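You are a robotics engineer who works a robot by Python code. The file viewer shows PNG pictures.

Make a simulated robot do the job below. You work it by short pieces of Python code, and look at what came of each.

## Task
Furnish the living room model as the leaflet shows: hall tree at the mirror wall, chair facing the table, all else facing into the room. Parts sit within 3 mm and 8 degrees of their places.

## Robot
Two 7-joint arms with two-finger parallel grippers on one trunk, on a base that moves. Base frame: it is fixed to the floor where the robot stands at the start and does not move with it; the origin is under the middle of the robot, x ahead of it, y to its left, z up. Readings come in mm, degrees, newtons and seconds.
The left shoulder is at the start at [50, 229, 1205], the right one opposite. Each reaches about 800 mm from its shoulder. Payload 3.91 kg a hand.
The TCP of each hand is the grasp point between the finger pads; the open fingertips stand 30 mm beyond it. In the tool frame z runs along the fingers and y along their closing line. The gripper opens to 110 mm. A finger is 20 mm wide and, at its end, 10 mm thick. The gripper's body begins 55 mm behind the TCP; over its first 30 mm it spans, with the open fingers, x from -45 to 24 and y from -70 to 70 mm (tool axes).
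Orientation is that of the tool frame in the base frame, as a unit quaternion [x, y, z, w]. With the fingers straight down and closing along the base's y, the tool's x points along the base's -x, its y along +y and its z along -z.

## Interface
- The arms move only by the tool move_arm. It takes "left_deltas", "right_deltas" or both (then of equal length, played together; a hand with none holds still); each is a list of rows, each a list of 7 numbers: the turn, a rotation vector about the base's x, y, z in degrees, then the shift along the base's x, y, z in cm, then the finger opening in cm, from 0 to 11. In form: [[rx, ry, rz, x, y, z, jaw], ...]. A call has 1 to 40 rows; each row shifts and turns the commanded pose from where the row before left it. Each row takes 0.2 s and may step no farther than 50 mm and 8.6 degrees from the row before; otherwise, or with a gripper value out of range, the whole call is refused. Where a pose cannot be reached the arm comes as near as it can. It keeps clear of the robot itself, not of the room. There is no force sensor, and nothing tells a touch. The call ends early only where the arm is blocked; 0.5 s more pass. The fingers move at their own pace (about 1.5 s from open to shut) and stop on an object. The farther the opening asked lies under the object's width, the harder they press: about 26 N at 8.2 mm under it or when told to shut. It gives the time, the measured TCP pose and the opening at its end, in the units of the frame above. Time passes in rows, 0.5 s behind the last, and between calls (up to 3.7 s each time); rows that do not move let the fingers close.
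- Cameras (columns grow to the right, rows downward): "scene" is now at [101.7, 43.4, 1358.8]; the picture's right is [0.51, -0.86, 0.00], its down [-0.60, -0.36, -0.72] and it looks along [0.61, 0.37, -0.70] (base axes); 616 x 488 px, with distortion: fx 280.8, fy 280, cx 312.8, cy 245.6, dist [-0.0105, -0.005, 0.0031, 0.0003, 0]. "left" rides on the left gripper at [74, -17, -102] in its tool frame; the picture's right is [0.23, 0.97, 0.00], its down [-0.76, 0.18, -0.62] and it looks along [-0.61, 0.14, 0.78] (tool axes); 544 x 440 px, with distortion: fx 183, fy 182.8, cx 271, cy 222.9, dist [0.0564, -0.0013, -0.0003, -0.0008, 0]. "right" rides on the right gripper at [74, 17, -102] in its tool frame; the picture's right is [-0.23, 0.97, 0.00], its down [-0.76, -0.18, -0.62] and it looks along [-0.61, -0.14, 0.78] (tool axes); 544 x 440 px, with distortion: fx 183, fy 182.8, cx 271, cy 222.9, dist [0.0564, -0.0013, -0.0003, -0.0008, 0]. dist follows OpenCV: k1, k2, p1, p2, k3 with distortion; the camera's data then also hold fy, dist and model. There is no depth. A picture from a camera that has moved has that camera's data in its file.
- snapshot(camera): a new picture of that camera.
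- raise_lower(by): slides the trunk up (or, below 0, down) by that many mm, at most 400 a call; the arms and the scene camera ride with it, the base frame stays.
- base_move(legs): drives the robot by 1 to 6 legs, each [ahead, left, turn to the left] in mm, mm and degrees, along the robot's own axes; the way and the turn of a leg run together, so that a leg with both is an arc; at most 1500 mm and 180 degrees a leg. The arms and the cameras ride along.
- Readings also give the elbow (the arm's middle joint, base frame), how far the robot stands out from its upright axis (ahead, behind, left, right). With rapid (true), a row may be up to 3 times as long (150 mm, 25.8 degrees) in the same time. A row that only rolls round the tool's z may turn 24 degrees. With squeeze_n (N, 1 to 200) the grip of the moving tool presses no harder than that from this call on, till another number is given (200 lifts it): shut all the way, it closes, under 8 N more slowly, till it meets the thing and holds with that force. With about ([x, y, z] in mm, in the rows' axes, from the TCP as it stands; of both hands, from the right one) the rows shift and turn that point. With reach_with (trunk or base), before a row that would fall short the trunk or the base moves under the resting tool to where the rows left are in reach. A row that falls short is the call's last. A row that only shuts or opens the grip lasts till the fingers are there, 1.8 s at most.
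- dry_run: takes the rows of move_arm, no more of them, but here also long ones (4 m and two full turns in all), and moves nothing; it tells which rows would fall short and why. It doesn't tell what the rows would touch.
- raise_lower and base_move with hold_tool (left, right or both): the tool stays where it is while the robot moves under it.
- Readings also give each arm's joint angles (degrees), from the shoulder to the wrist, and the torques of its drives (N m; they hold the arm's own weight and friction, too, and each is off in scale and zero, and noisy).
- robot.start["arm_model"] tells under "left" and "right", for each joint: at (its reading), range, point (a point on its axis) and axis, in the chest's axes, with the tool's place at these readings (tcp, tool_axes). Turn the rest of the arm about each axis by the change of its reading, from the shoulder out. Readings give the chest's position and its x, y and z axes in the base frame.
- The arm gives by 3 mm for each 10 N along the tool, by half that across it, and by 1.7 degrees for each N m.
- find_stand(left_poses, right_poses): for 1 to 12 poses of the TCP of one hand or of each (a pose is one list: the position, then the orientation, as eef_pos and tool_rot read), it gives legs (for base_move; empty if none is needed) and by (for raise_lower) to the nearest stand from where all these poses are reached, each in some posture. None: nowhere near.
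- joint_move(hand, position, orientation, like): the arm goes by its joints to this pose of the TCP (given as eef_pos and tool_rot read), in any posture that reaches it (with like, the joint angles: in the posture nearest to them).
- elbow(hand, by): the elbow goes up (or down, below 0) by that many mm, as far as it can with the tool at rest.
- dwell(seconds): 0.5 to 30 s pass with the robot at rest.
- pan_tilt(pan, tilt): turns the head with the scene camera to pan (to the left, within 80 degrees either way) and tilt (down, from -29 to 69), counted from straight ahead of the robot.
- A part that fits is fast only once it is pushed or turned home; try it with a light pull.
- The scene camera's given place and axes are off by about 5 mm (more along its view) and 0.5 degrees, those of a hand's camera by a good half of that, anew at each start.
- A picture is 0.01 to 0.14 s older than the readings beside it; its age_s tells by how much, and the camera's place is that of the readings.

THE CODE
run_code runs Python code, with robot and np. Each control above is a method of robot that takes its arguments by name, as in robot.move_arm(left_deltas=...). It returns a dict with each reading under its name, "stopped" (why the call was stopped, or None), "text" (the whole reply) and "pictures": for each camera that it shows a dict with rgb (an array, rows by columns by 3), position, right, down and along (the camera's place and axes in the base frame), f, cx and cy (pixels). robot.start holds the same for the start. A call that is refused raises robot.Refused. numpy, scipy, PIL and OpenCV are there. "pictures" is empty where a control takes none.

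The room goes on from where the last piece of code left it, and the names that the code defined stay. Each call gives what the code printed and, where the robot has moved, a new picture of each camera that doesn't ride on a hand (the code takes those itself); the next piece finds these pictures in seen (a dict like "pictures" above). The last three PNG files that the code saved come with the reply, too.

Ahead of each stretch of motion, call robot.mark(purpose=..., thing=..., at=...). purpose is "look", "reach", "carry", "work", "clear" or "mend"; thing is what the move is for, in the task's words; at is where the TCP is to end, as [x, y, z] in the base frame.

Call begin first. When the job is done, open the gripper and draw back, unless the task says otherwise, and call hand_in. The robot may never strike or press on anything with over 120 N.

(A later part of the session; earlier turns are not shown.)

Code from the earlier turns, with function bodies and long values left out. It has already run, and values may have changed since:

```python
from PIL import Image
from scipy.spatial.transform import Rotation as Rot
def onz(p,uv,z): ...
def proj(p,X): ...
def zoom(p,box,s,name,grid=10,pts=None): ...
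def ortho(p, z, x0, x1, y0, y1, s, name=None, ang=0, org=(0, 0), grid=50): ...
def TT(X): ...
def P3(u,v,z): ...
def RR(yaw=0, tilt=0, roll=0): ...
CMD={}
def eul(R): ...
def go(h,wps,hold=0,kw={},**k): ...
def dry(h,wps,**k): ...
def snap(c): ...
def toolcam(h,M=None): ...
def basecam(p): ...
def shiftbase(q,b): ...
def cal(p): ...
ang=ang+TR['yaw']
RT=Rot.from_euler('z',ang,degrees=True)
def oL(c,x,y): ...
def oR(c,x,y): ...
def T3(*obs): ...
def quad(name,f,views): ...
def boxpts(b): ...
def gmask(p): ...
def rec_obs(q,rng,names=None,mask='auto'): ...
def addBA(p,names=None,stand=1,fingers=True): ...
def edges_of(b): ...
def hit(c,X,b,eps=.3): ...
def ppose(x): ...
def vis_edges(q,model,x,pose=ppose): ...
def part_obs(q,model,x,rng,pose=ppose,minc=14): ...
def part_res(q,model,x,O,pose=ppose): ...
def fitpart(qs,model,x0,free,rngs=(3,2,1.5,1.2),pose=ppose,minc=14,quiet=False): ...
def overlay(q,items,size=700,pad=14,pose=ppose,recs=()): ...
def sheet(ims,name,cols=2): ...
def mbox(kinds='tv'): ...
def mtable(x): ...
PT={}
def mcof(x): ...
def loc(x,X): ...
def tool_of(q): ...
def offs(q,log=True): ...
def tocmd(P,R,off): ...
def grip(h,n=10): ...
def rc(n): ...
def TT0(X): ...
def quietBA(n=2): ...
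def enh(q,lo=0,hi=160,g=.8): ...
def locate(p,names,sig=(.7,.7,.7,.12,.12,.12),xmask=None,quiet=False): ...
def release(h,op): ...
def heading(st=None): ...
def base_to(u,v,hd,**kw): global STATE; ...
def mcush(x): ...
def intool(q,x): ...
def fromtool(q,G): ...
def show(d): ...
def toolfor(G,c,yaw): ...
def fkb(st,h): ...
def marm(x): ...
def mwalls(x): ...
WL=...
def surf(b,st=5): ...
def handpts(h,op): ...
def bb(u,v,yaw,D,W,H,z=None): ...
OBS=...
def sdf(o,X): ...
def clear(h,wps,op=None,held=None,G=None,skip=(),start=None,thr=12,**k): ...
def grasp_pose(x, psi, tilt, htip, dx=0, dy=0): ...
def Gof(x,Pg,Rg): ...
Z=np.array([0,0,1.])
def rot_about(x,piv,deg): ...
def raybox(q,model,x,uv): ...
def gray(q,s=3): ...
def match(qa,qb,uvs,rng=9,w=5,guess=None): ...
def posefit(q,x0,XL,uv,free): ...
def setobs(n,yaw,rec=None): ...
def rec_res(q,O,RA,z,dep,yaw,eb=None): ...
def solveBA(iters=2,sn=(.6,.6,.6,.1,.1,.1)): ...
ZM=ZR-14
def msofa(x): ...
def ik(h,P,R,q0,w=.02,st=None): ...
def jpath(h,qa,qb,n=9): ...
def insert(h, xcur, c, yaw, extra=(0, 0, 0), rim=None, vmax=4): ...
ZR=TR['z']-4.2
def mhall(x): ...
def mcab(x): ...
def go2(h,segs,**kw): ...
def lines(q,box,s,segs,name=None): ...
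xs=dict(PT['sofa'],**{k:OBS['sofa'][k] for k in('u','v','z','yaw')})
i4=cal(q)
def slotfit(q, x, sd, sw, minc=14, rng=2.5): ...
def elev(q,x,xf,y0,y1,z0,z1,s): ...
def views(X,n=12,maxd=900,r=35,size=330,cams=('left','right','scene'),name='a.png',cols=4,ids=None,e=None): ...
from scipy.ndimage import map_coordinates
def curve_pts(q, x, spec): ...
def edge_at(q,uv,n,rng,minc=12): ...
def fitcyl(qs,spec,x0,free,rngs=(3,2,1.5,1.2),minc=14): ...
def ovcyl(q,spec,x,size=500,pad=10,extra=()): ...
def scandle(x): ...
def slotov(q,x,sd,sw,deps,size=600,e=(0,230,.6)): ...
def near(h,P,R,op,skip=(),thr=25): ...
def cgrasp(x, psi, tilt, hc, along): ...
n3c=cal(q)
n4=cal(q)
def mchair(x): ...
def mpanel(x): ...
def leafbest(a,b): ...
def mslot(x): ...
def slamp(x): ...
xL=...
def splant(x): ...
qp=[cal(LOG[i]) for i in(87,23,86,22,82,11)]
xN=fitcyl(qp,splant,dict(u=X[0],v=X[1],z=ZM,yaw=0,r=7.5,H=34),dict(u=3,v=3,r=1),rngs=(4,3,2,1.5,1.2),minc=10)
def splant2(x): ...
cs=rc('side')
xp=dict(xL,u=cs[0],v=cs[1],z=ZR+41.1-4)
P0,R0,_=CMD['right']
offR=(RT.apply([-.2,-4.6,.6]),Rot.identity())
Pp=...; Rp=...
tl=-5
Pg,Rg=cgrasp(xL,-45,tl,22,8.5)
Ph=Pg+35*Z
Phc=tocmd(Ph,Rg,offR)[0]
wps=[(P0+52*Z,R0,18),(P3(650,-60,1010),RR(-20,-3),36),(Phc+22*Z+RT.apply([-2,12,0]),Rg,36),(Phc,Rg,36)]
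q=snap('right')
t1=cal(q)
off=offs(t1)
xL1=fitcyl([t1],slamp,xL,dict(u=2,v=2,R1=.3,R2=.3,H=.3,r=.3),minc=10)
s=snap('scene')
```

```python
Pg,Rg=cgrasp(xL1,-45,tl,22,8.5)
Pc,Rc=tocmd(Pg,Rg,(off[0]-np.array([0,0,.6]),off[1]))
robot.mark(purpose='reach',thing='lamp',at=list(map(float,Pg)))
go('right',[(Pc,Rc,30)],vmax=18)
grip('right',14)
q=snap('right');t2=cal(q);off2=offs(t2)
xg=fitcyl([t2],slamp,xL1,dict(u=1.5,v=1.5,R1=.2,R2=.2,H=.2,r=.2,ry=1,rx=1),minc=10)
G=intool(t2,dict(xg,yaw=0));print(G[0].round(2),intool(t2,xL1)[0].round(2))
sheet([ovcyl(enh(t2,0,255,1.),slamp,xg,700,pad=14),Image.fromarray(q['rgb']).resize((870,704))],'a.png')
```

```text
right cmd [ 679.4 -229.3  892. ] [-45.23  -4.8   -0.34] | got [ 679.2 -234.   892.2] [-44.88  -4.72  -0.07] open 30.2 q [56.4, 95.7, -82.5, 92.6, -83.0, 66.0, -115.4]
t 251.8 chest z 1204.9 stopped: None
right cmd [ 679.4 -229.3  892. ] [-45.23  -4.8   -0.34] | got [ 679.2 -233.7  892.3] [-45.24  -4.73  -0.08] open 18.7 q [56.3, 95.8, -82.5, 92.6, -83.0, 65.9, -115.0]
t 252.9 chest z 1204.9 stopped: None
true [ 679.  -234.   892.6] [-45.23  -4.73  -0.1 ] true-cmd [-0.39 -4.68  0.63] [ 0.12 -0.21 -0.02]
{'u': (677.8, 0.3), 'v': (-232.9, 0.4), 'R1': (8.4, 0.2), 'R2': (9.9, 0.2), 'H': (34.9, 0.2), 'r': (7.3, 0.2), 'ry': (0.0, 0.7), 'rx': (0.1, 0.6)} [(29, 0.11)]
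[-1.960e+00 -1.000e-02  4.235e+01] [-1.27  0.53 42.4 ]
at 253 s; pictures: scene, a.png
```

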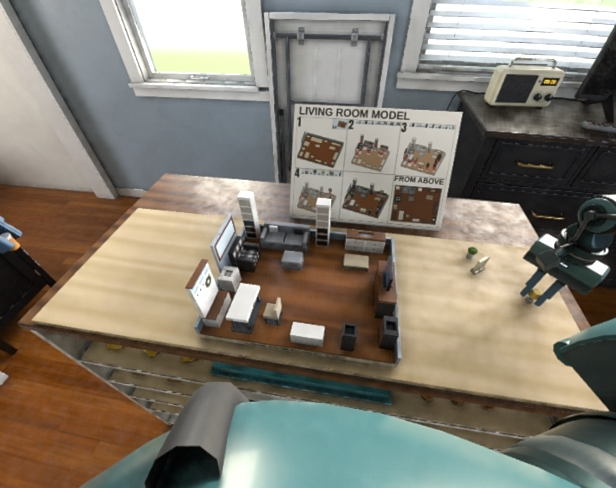

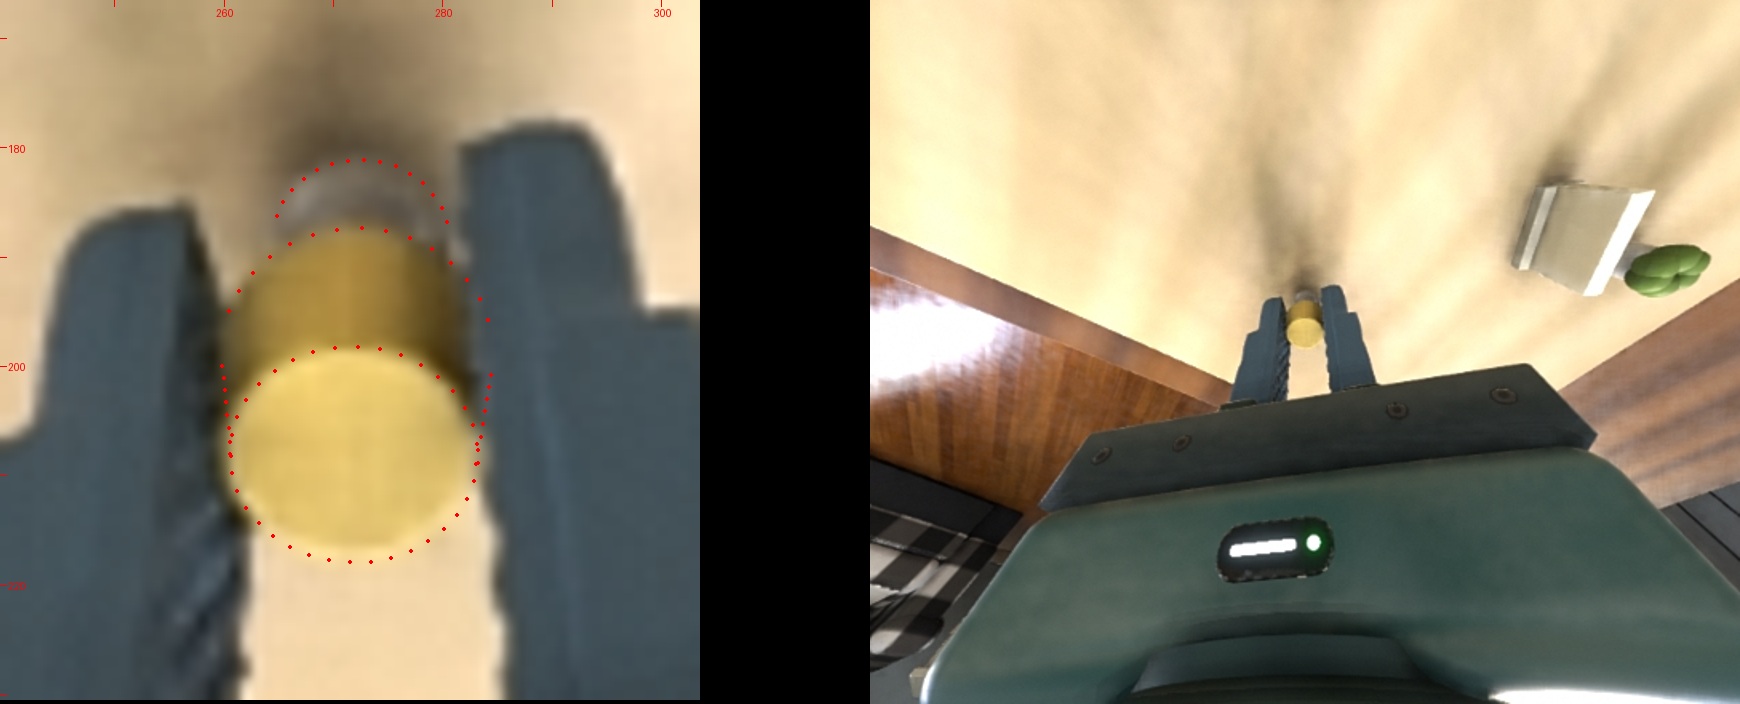

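```python
G=(np.array([-1.6,-.2,42.35]),G[1])
zt=ZR+41.1;offR=(RT.apply([-.4,-4.3,.6]),Rot.identity())
yawL=-102+45.2
Pt,Rt=toolfor(G,[cs[0],cs[1],zt+6.5],yawL);Pt,Rt=tocmd(Pt,Rt,offR);print(TT(Pt),eul(Rt))
P0,R0,_=CMD['right']
wps=[(P0+70*Z,R0,0),(P3(705,-40,1015),RR(-65,tl),0),(P3(700,150,1015),RR(-85,tl),0),(P3(622,350,1000),Rt,0),(Pt+26*Z+RT.apply([0,-3,0]),Rt,0)]
clear('right',wps+[(Pt,Rt,0)],op=19,held='lamp',G=G,thr=35,rad=30,v0=.15)
r=dry('right',wps+[(Pt,Rt,0)],rad=30);assert 'every row' in r['text']
```

```text
[610.9 402.5 953.6] [-102.04   -4.66   -0.16]
21 rows; near: {('finger', 'mat'): (12.9, 1), ('held', 'mat'): (1.4, 1), ('finger', 'tv'): (31.8, 11), ('held', 'tv'): (32.6, 11), ('held', 'arm'): (25.4, 20), ('finger', 'hall'): (13.4, 21), ('held', 'mirror'): (8.1, 21), ('finger', 'mirror'): (4.3, 21), ('held', 'hall'): (24.6, 20), ('finger', 'arm'): (17.8, 21), ('held', 'side'): (4.9, 21), ('finger', 'side'): (16.5, 21), ('body', 'hall'): (18.6, 21), ('held', 'wallL'): (22.3, 21), ('held', 'hallseat'): (29.9, 21), ('finger', 'hallseat'): (33.5, 21)}
20 every row is in reach
at 253 s; pictures: scene
```

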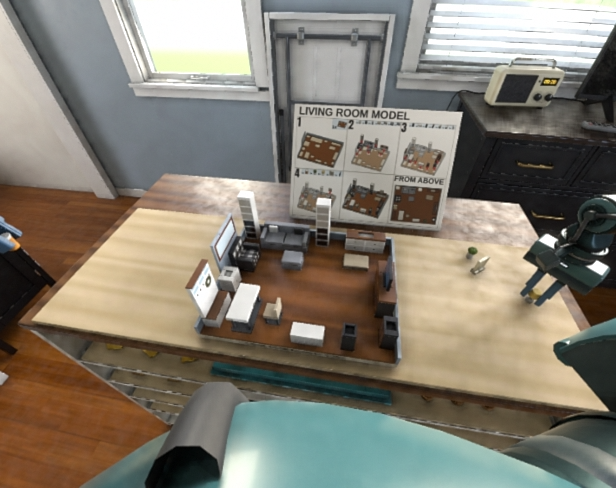

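```python
Pt=Pt+RT.apply([0,-1.2,0])
wps[-1]=(Pt+26*Z+RT.apply([0,-4,0]),Rt,0)
robot.mark(purpose='carry',thing='lamp',at=list(map(float,Pt-10*Z)))
go2('right',[(wps,dict(rad=30,v0=.15)),([(Pt,Rt,0)],dict(vmax=13,v0=.7))])
q=snap('right');t3=cal(q);offs(t3)
xh=dict(xg,**fromtool(t3,G));show(xh)
xsd=dict(PT['side'],u=cs[0],v=cs[1],z=ZR,yaw=-90)
xsd3=fitpart([t3],mbox('tvb'),xsd,dict(u=2,v=2,yaw=1,z=.5),minc=10)
print(slotfit(n4,fitpart([n4],mbox('tvb'),xsd,dict(u=2,v=2,yaw=1)),16,16))
xsd3.update(sd=16,sw=16)
def slotpoly(x):
    P,R=ppose(x);return P+R.apply([[a*x['sd']/2,b*x['sw']/2,x['H']] for a,b in((-1,-1),(1,-1),(1,1),(-1,1))])
def toppoly(x):
    P,R=ppose(x);return P+R.apply([[a*x['D']/2,b*x['W']/2,x['H']] for a,b in((-1,-1),(1,-1),(1,1),(-1,1))])
sheet([ovcyl(enh(t3,0,255,1.),slamp,xh,860,pad=24,extra=[slotpoly(xsd3),toppoly(xsd3)]),Image.fromarray(q['rgb']).resize((870,704))],'a.png')
```

```text
right cmd [610.9 401.3 953.6] [-102.04   -4.66   -0.16] | got [610.1 396.2 953.2] [-1.0194e+02 -5.0300e+00 -2.0000e-02] open 18.7 q [75.0, 4.6, -78.8, 70.3, -108.4, 89.1, 10.7]
t 258.2 chest z 1205.0 stopped: None
true [610.6 396.1 953.8] [-101.89   -5.02    0.  ] true-cmd [-0.26 -5.2   0.25] [ 0.32 -0.24  0.13]
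{'u': 610.87, 'v': 398.23, 'z': 911.48, 'yaw': -56.67, 'R1': 8.38, 'R2': 9.94, 'H': 34.88, 'hb': 19.5, 'r': 7.29, 'ry': 0.14, 'rx': 0.37}
{'u': (610.0, 0.3), 'v': (399.8, 0.4), 'yaw': (-89.7, 0.9), 'z': (864.2, 0.5)} [(24, 0.35)]
{'u': (610.0, 0.1), 'v': (399.8, 0.1), 'yaw': (-90.0, 0.2)} [(117, 0.22)]
{'y-': (-8.2, 20), 'x+': (8.15, 18), 'y+': (8.2, 22), 'x-': (-7.85, 20)}
{'y-': (-8.2, 20), 'x+': (8.15, 18), 'y+': (8.2, 22), 'x-': (-7.85, 20)}
at 258 s; pictures: scene, a.png
```

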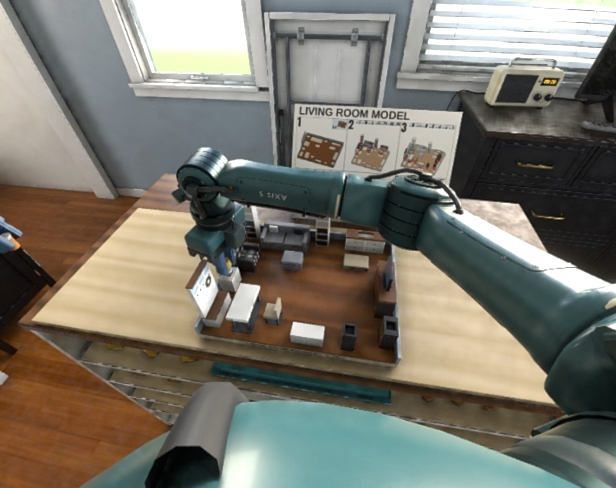

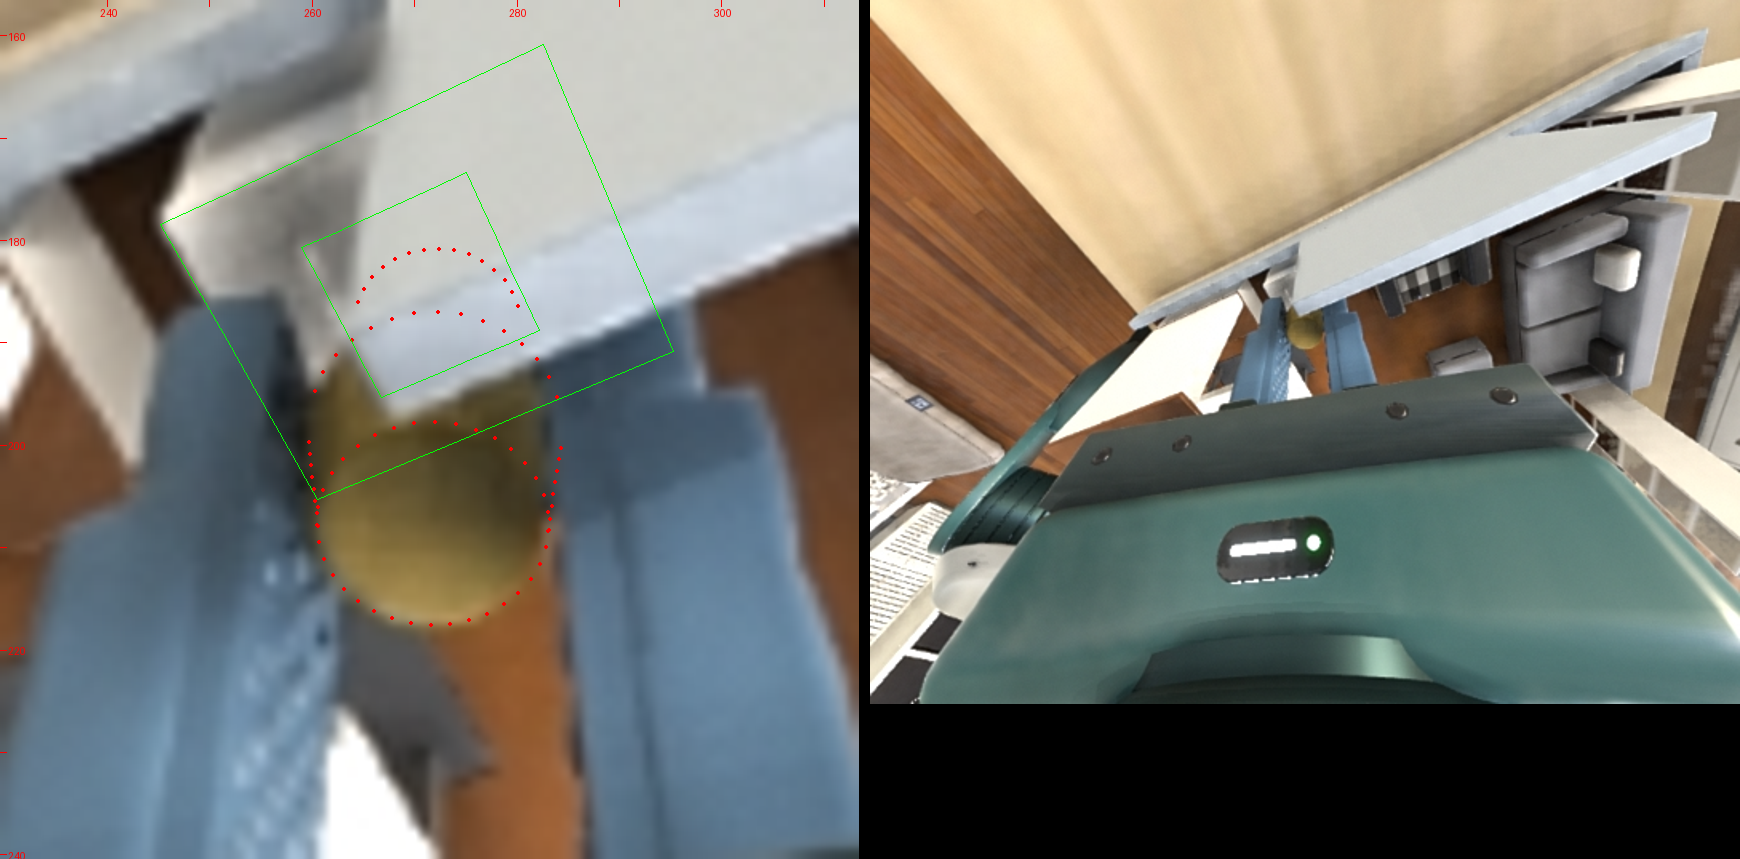

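```python
W3=fitpart([t3],mwalls,WL,dict(u=2,v=2))
Wn=fitpart([n3c],mwalls,WL,dict(u=2,v=2));Wi=fitpart([i4],mwalls,WL,dict(u=2,v=2))
xs2=fitpart([t3],msofa,xs,dict(u=2,v=2,yaw=.5));print(rc('sofa'))
s=snap('scene');sc=cal(s)
xo=fitpart([sc],mbox('tvb'),xsd,dict(u=3,v=3))
sheet([overlay(t3,[(mwalls,W3)],size=860),zoom(s,(205,245,255,300),15,'/tmp/t.jpg'),lines(t3,(235,150,295,210),14,[((624.6+W3['u'],416.18+1.3+W3['v'],973.3),(660,416.18+1.35+W3['v'],973.3),(0,255,0))])],'a.png')
```

```text
{'u': (0.7, 0.1), 'v': (1.0, 0.0)} [(140, 0.17)]
{'u': (2.5, 0.3), 'v': (-0.2, 0.1)} [(42, 0.2)]
{'u': (0.1, 0.1), 'v': (0.8, 0.1)} [(74, 0.21)]
{'u': (753.0, 0.1), 'v': (311.8, 0.1), 'yaw': (179.9, 0.2)} [(148, 0.27)]
[753.51425421 311.89068266 864.13617642]
{'u': (610.3, 0.6), 'v': (399.4, 0.4)} [(37, 0.22)]
at 258 s; pictures: a.png
```

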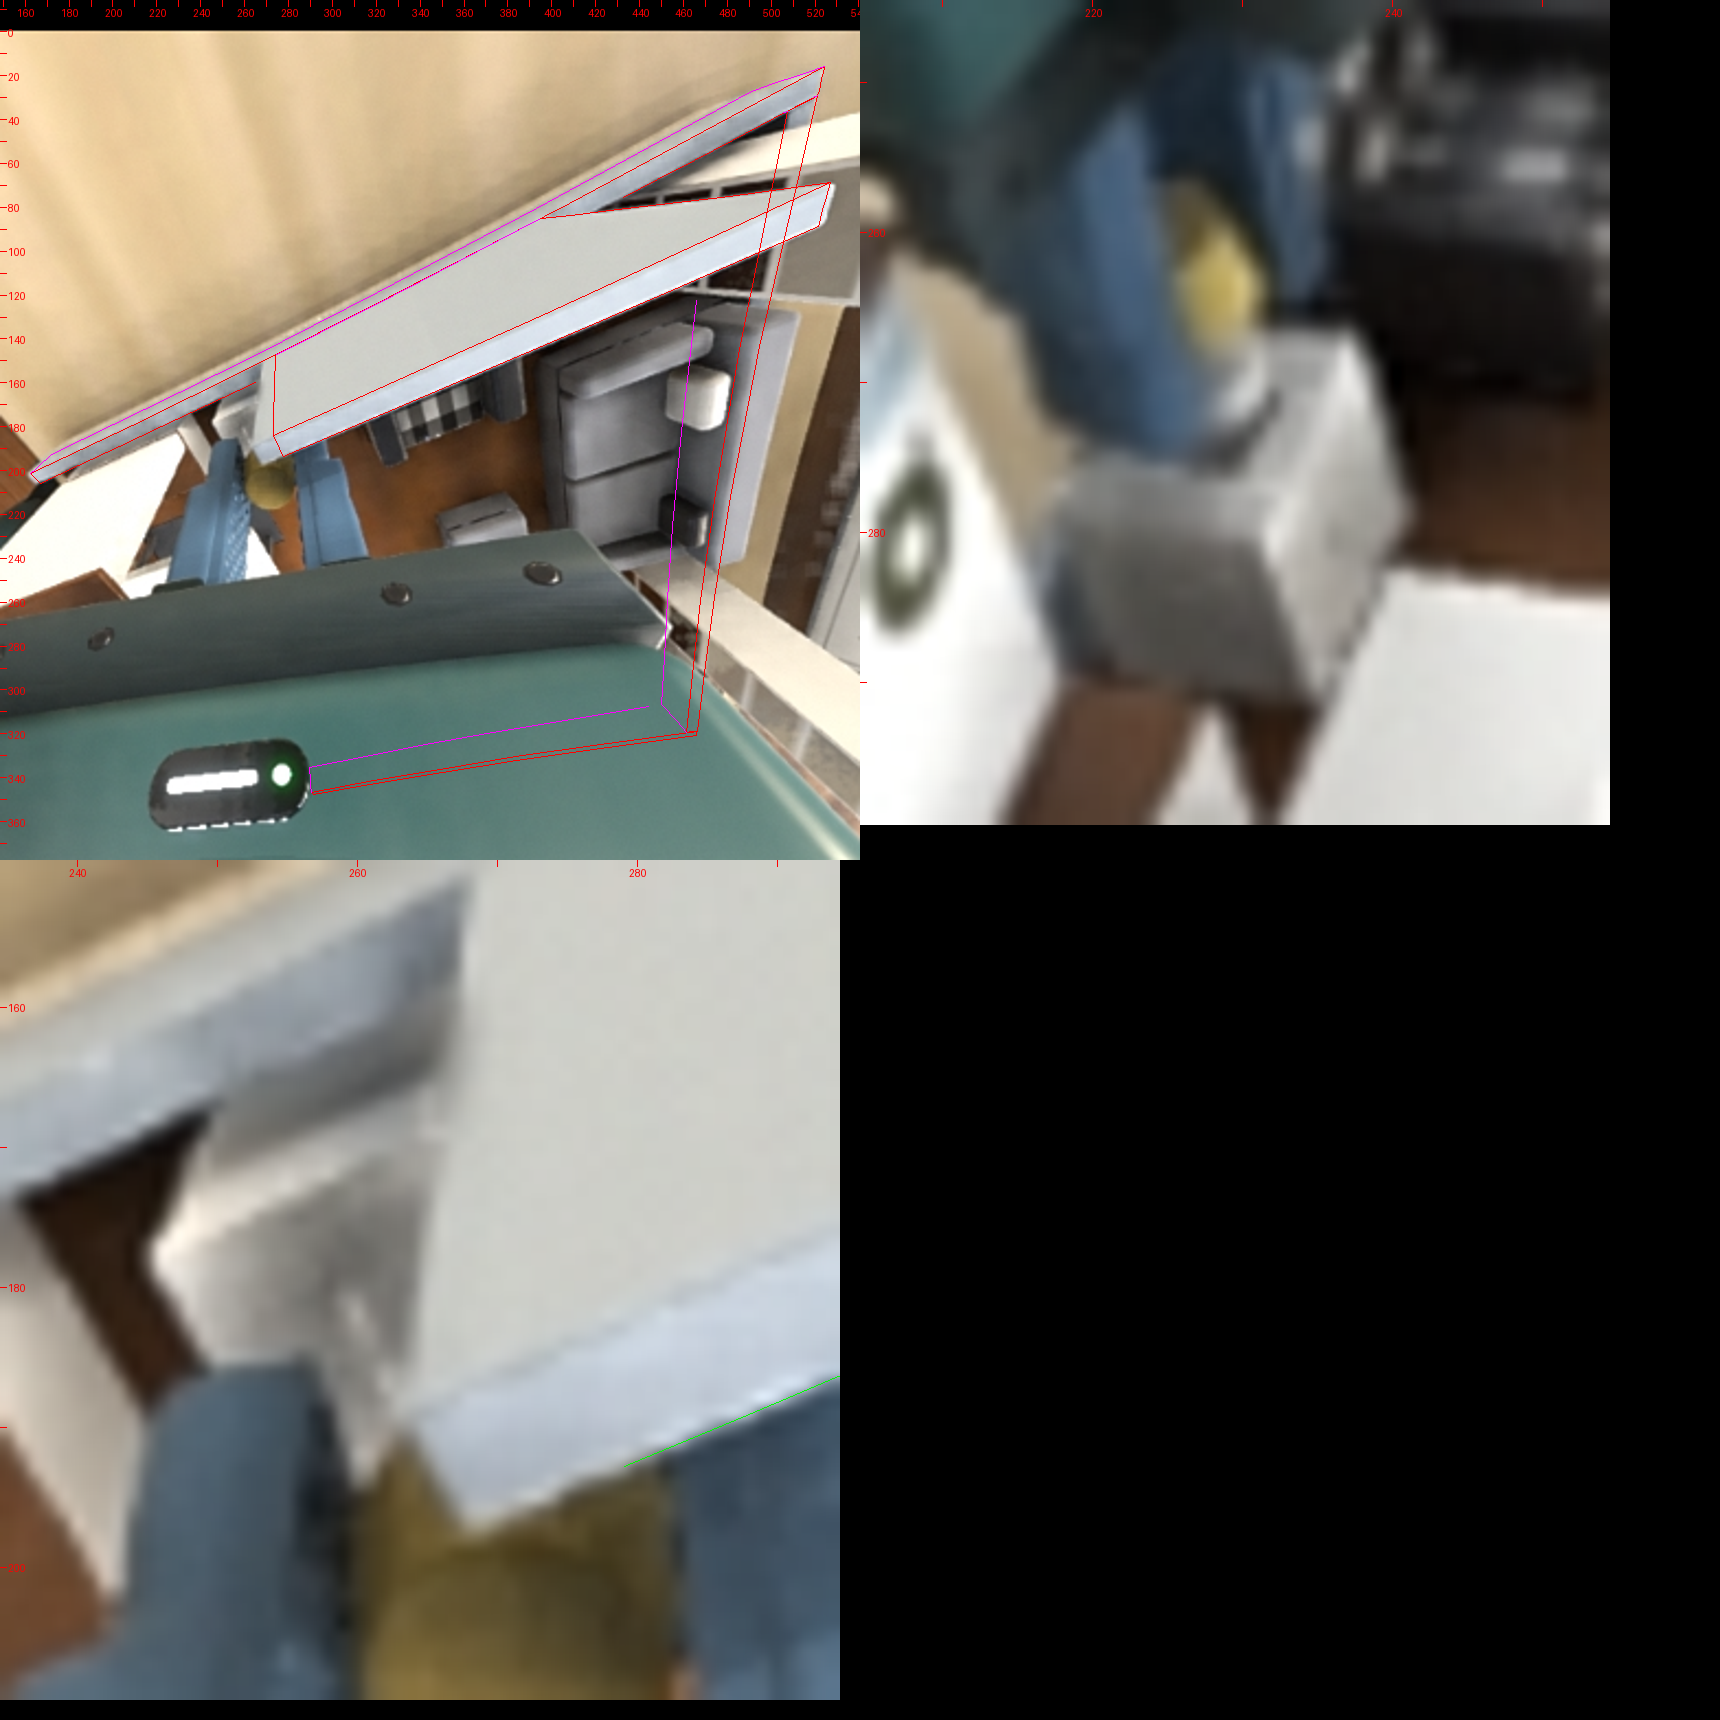

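```python
OBS['mirror'].update(u=670.5,D=105)
insert('right',xh,[610.2,400.0,zt-4],xh['yaw'],extra=(0,0,-.6),rim=7,vmax=3.5)
q=snap('right');t4=cal(q);offs(t4)
xh2=dict(xg,**fromtool(t4,G));show(xh2)
xsd4=fitpart([t4],mbox('tvb'),xsd3,dict(u=1,v=1,yaw=.5,z=.5),minc=10)
s=snap('scene')
sheet([ovcyl(enh(t4,0,255,1.),slamp,xh2,860,pad=24,extra=[slotpoly(xsd4),toppoly(xsd4)]),zoom(s,(205,245,255,300),15,'/tmp/t.jpg')],'a.png')
```

```text
move [ -0.67   1.77 -10.76] yaw 0.0
right cmd [610.2 403.1 942.8] [-102.04   -4.66   -0.16] | got [610.3 397.5 943.6] [-1.0194e+02 -5.1100e+00  6.0000e-02] open 18.7 q [74.2, 4.3, -79.4, 69.6, -109.0, 88.0, 10.5]
t 259.6 chest z 1205.0 stopped: None
true [610.4 397.  943.9] [-101.9    -5.09    0.  ] true-cmd [ 0.19 -6.07  1.09] [ 0.38 -0.25  0.12]
{'u': 610.67, 'v': 399.17, 'z': 901.56, 'yaw': -56.68, 'R1': 8.38, 'R2': 9.94, 'H': 34.88, 'hb': 19.5, 'r': 7.29, 'ry': 0.18, 'rx': 0.42}
{'u': (609.8, 0.5), 'v': (398.6, 0.3), 'yaw': (-89.7, 0.5), 'z': (864.2, 0.5)} [(27, 0.21)]
at 260 s; pictures: scene, a.png
```

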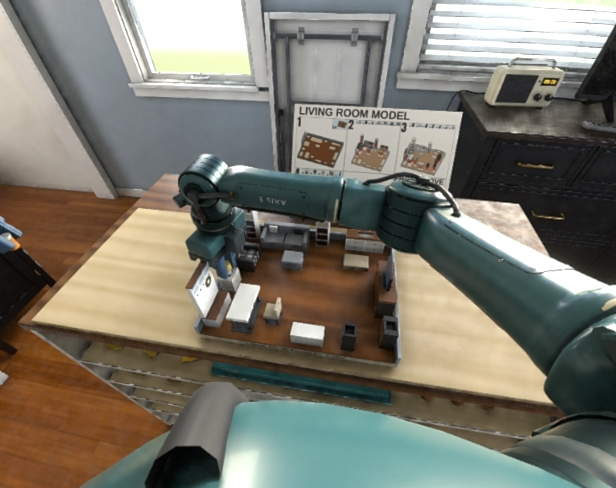

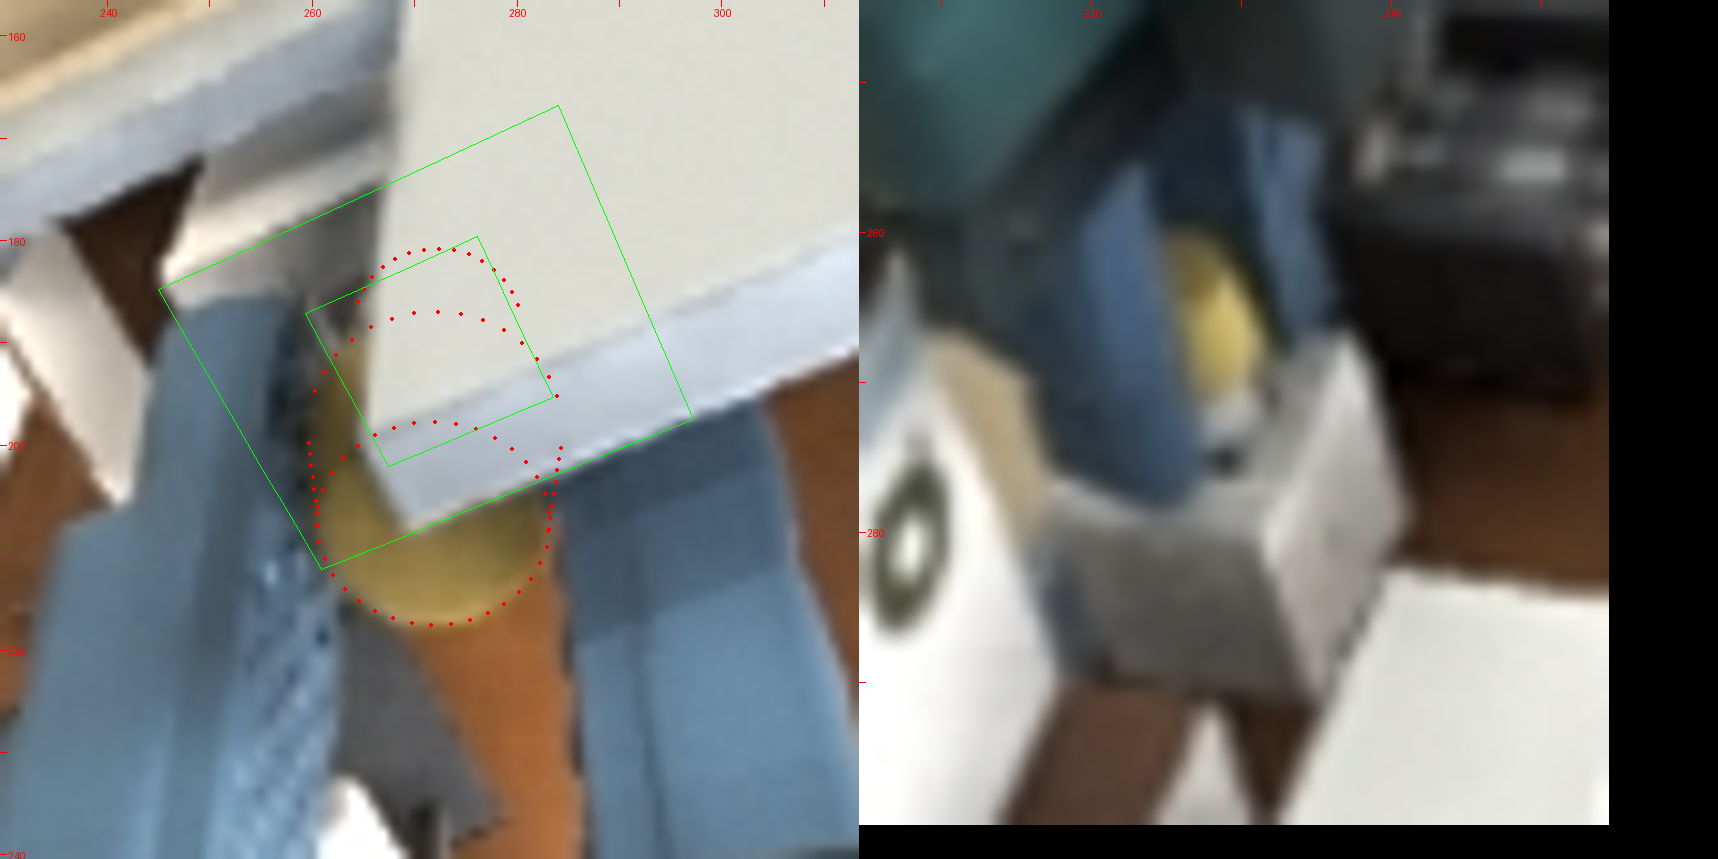

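```python
OBS['lamp'].update(u=610.4,v=400,z=zt-4)
xN=dict(xN,v=-136.6);tl=0
Pg,Rg=cgrasp(xN,-140,0,24,13);Ph=Pg+35*Z;print(near('right',Pg,Rg,36,thr=30))
P0,R0,_=CMD['right'];offR=(RT.apply([-.2,-5,1.]),Rot.identity());Phc=tocmd(Ph,Rg,offR)[0]
wps=[(P0+48*Z+RT.apply([0,-3,0]),R0,27),(P3(640,320,1005),R0,27),(P3(705,140,1010),RR(-118),36),(P3(775,-90,985),RR(-137),36),(Phc,Rg,36)]
clear('right',wps,start=[P0,R0,27],thr=30,rad=18,v0=.3)
r=dry('right',wps+[(Pg,Rg,20)],rad=18);assert 'every row' in r['text']
robot.mark(purpose='clear',thing='lamp',at=list(map(float,P0+48*Z)))
release('right',27)
robot.mark(purpose='reach',thing='plant',at=list(map(float,Pg)))
go('right',wps,rad=18,v0=.25)
q=snap('right');u1=cal(q);off=offs(u1)
def splant(x): return [('ring',x['r'],0,'near'),('side',x['r'],1,x['r']+x['k']*8,9)]
xN['k']=.05
xN1=fitcyl([u1],splant,xN,dict(u=2,v=2,r=.5,k=.05),minc=10)
s=snap('scene')
sheet([ovcyl(u1,lambda x:splant(x)+[('ring',10,25,'all')],xN1,700),Image.fromarray(q['rgb']).resize((870,704)),zoom(s,(205,245,255,300),12,'/tmp/t.jpg')],'a.png')
```

```text
{('finger', 'mat'): 11.0, ('finger', 'plant'): 3.3, ('finger', 'sign'): 18.8}
18 rows; near: {('finger', 'wallL'): (28.7, 1), ('finger', 'mirror'): (4.6, 1), ('finger', 'arm'): (14.5, 1), ('finger', 'side'): (9.8, 1), ('finger', 'lamp'): (1.3, 1), ('finger', 'hall'): (7.3, 1), ('finger', 'hallseat'): (25.5, 1), ('body', 'mirror'): (29.3, 1), ('body', 'hall'): (11.9, 1), ('finger', 'plant'): (13.3, 18), ('finger', 'sign'): (23.3, 18)}
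19 every row is in reach
right cmd [610.2 403.1 942.8] [-102.04   -4.66   -0.16] | got [610.3 397.5 943.5] [-1.0194e+02 -5.1100e+00  6.0000e-02] open 26.8 q [74.1, 4.2, -79.4, 69.6, -109.0, 88.0, 10.5]
t 260.2 chest z 1205.0 stopped: None
right cmd [ 791.2 -131.6  925.2] [-140.   -0.    0.] | got [ 790.9 -136.4  926.8] [-1.3975e+02  1.0000e-01 -5.0000e-02] open 35.6 q [61.9, 72.8, -69.3, 77.7, -96.5, 82.2, -11.2]
t 264.2 chest z 1205.0 stopped: None
true [ 790.4 -136.4  927.3] [-1.3973e+02  1.0000e-01 -4.0000e-02] true-cmd [-0.76 -4.77  2.1 ] [-0.04  0.1   0.27]
{'u': (791.2, 0.4), 'v': (-135.2, 0.3), 'r': (6.6, 0.3), 'k': (0.0, 0.0)} [(21, 0.13)]
at 264 s; pictures: scene, a.png
```

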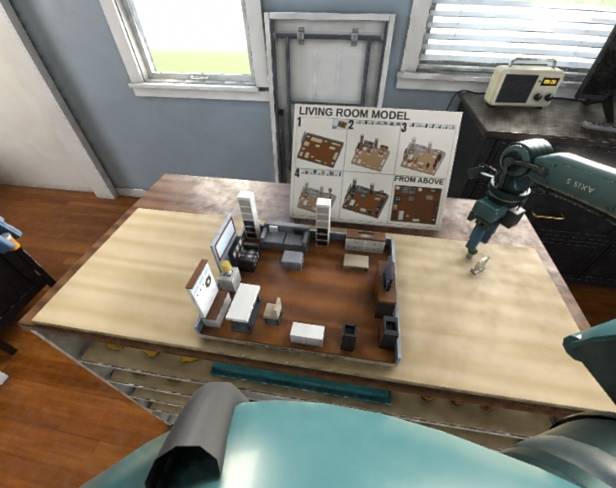

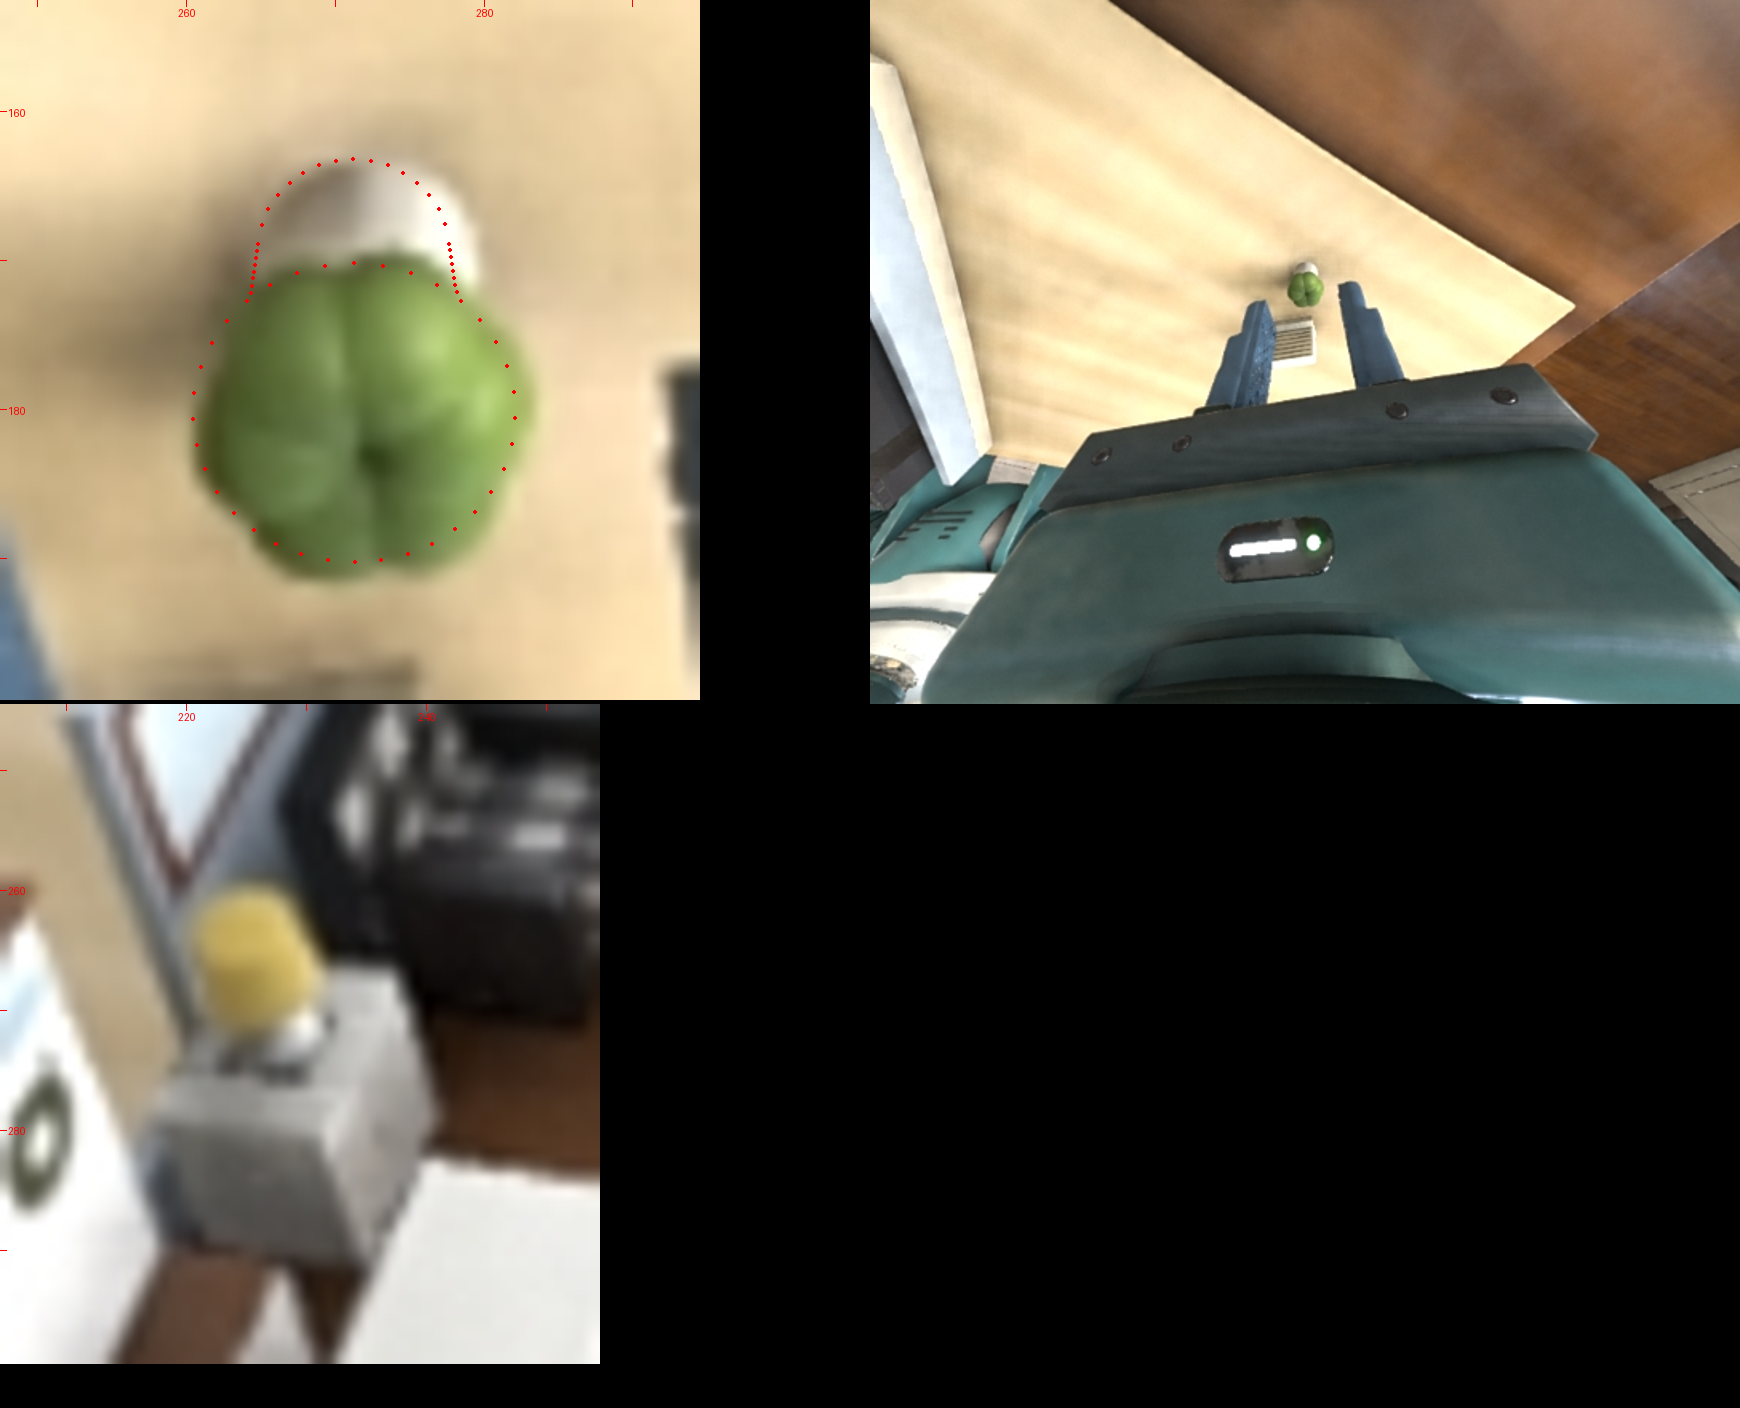

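```python
def crown(q,x,zc=25,r=16,n=72,show_=False):
    # outline of the green crown on the plane through its widest part
    im=q['rgb'].astype(float);g=(im[...,1]-im[...,0])/(im.sum(-1)+30)*3
    P,R=ppose(dict(x,yaw=0));a=np.linspace(0,2*np.pi,n,endpoint=False);rs=np.arange(3,r,.1);out=[]
    for t in a:
        uv=proj(q,P+R.apply(np.c_[rs*np.cos(t),rs*np.sin(t),0*rs+zc]));v=map_coordinates(g,[uv[:,1],uv[:,0]],order=1)
        th=(np.median(v[:25])+np.median(v[-20:]))/2;k=np.where(v>th)[0];out.append(rs[k[-1]] if len(k) else np.nan)
    return a,np.array(out)
a,rr=crown(u1,xN1)
A=np.c_[np.ones_like(a),np.cos(a),np.sin(a),np.cos(2*a),np.sin(2*a),np.cos(6*a),np.sin(6*a)];co=np.linalg.lstsq(A,rr,rcond=None)[0];print(co.round(2),'lobe az',np.degrees(np.arctan2(co[6],co[5]))/6,rr.min(),rr.max())
for q_ in qp:
    a,r_=crown(q_,xN1,r=19);c_=np.linalg.lstsq(A,r_,rcond=None)[0];print(q_['id'] if 'id' in q_ else '',c_.round(2))
print(TT(onz(u1,[(272.6,183.5)],879.7)[0]),TT(onz(u1,[(272.1,163.3)],ZM)[0]))
ortho(u1,ZM+25,775,807,-152,-120,20,'a.png',ang=ang,org=P3(0,0,0)[:2],grid=10)
```

```text
[10.2   0.08 -0.83  0.3   0.31  0.29  0.16] lobe az 4.970690938766004 8.500000000000005 11.400000000000007
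87 [ 1.188e+01  3.700e-01 -1.400e+00 -1.250e+00  2.350e+00 -1.100e-01
  1.000e-02]
23 [12.86 -1.36 -0.69 -2.83 -1.57 -0.05  0.15]
86 [ 1.092e+01 -1.000e-02 -1.750e+00 -1.010e+00  1.570e+00  1.300e-01
  5.000e-02]
22 [11.56 -0.73 -1.33 -1.61 -0.91  0.09  0.15]
82 [13.29  2.81  0.8   0.82  1.96  0.84  0.54]
11 [12.46 -1.21 -0.71 -1.67 -1.9  -0.24  0.07]
[ 791.2 -136.6  879.7] [ 797.4 -133.   850.2]
at 264 s; pictures: a.png
```

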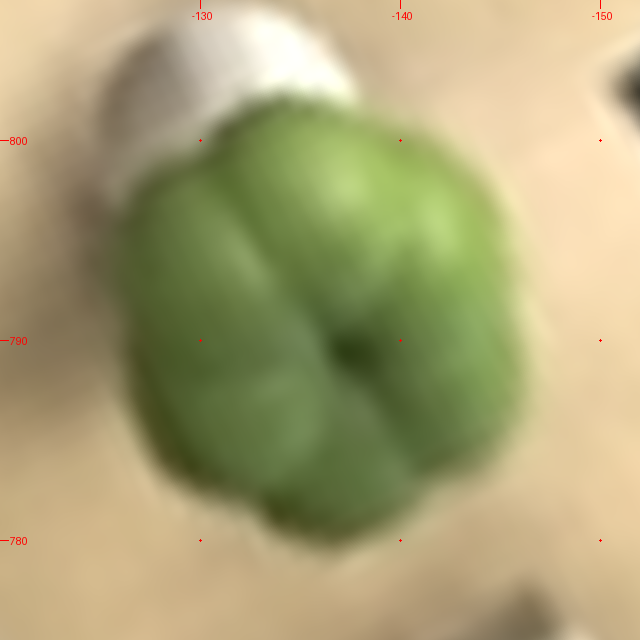

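```python
xN1.update(u=791.3,v=-136.1,r=7.3,k=.05)
Pg,Rg=cgrasp(xN1,-175,0,24,13);print(near('right',Pg,Rg,34,thr=30))
Pc,Rc=tocmd(Pg,Rg,(off[0]-np.array([0,0,.8]),off[1]))
robot.mark(purpose='reach',thing='plant',at=list(map(float,Pg)))
go('right',[(Pc+12*Z,Rc,34),(Pc,Rc,32)],vmax=14,rad=4)
grip('right',14)
q=snap('right');u2=cal(q);off2=offs(u2)
xg=fitcyl([u2],splant,xN1,dict(u=1.5,v=1.5,r=.3),minc=10,rngs=(2,1.5,1.2))
sheet([ovcyl(u2,lambda x:splant(x)+[('ring',10.2,25,'all'),('ring',.3,29.5,'near')],xN1,700,pad=14),ovcyl(u2,lambda x:splant(x)+[('ring',10.2,25,'all'),('ring',.3,29.5,'near')],xg,700,pad=14),Image.fromarray(q['rgb']).resize((870,704))],'a.png')
print(intool(u2,xg)[0].round(2),intool(u2,xN1)[0].round(2))
```

```text
{('finger', 'mat'): 11.0, ('finger', 'plant'): 5.1, ('finger', 'sign'): 16.9}
right cmd [ 792.1 -131.3  889.9] [-1.7527e+02 -1.1000e-01 -3.0000e-02] | got [ 792.4 -135.5  890.6] [-1.7515e+02 -2.1000e-01  1.5000e-01] open 32.4 q [59.1, 70.8, -71.7, 74.9, -97.0, 76.7, 23.6]
t 266.2 chest z 1208.3 stopped: None
right cmd [ 792.1 -131.3  889.9] [-1.7527e+02 -1.1000e-01 -3.0000e-02] | got [ 792.4 -135.5  890.9] [-1.7515e+02 -2.1000e-01  1.5000e-01] open 19.1 q [59.2, 70.9, -71.7, 75.0, -97.0, 76.8, 23.6]
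t 267.3 chest z 1208.3 stopped: None
true [ 791.7 -135.9  890.7] [-175.08   -0.24    0.2 ] true-cmd [-0.32 -4.6   0.76] [-0.21 -0.16  0.2 ]
{'u': (791.2, 0.4), 'v': (-137.4, 0.4), 'r': (7.2, 0.3)} [(17, 0.43)]
[-0.8   1.29 40.46] [-6.300e-01 -2.000e-02  4.046e+01]
at 267 s; pictures: scene, a.png
```

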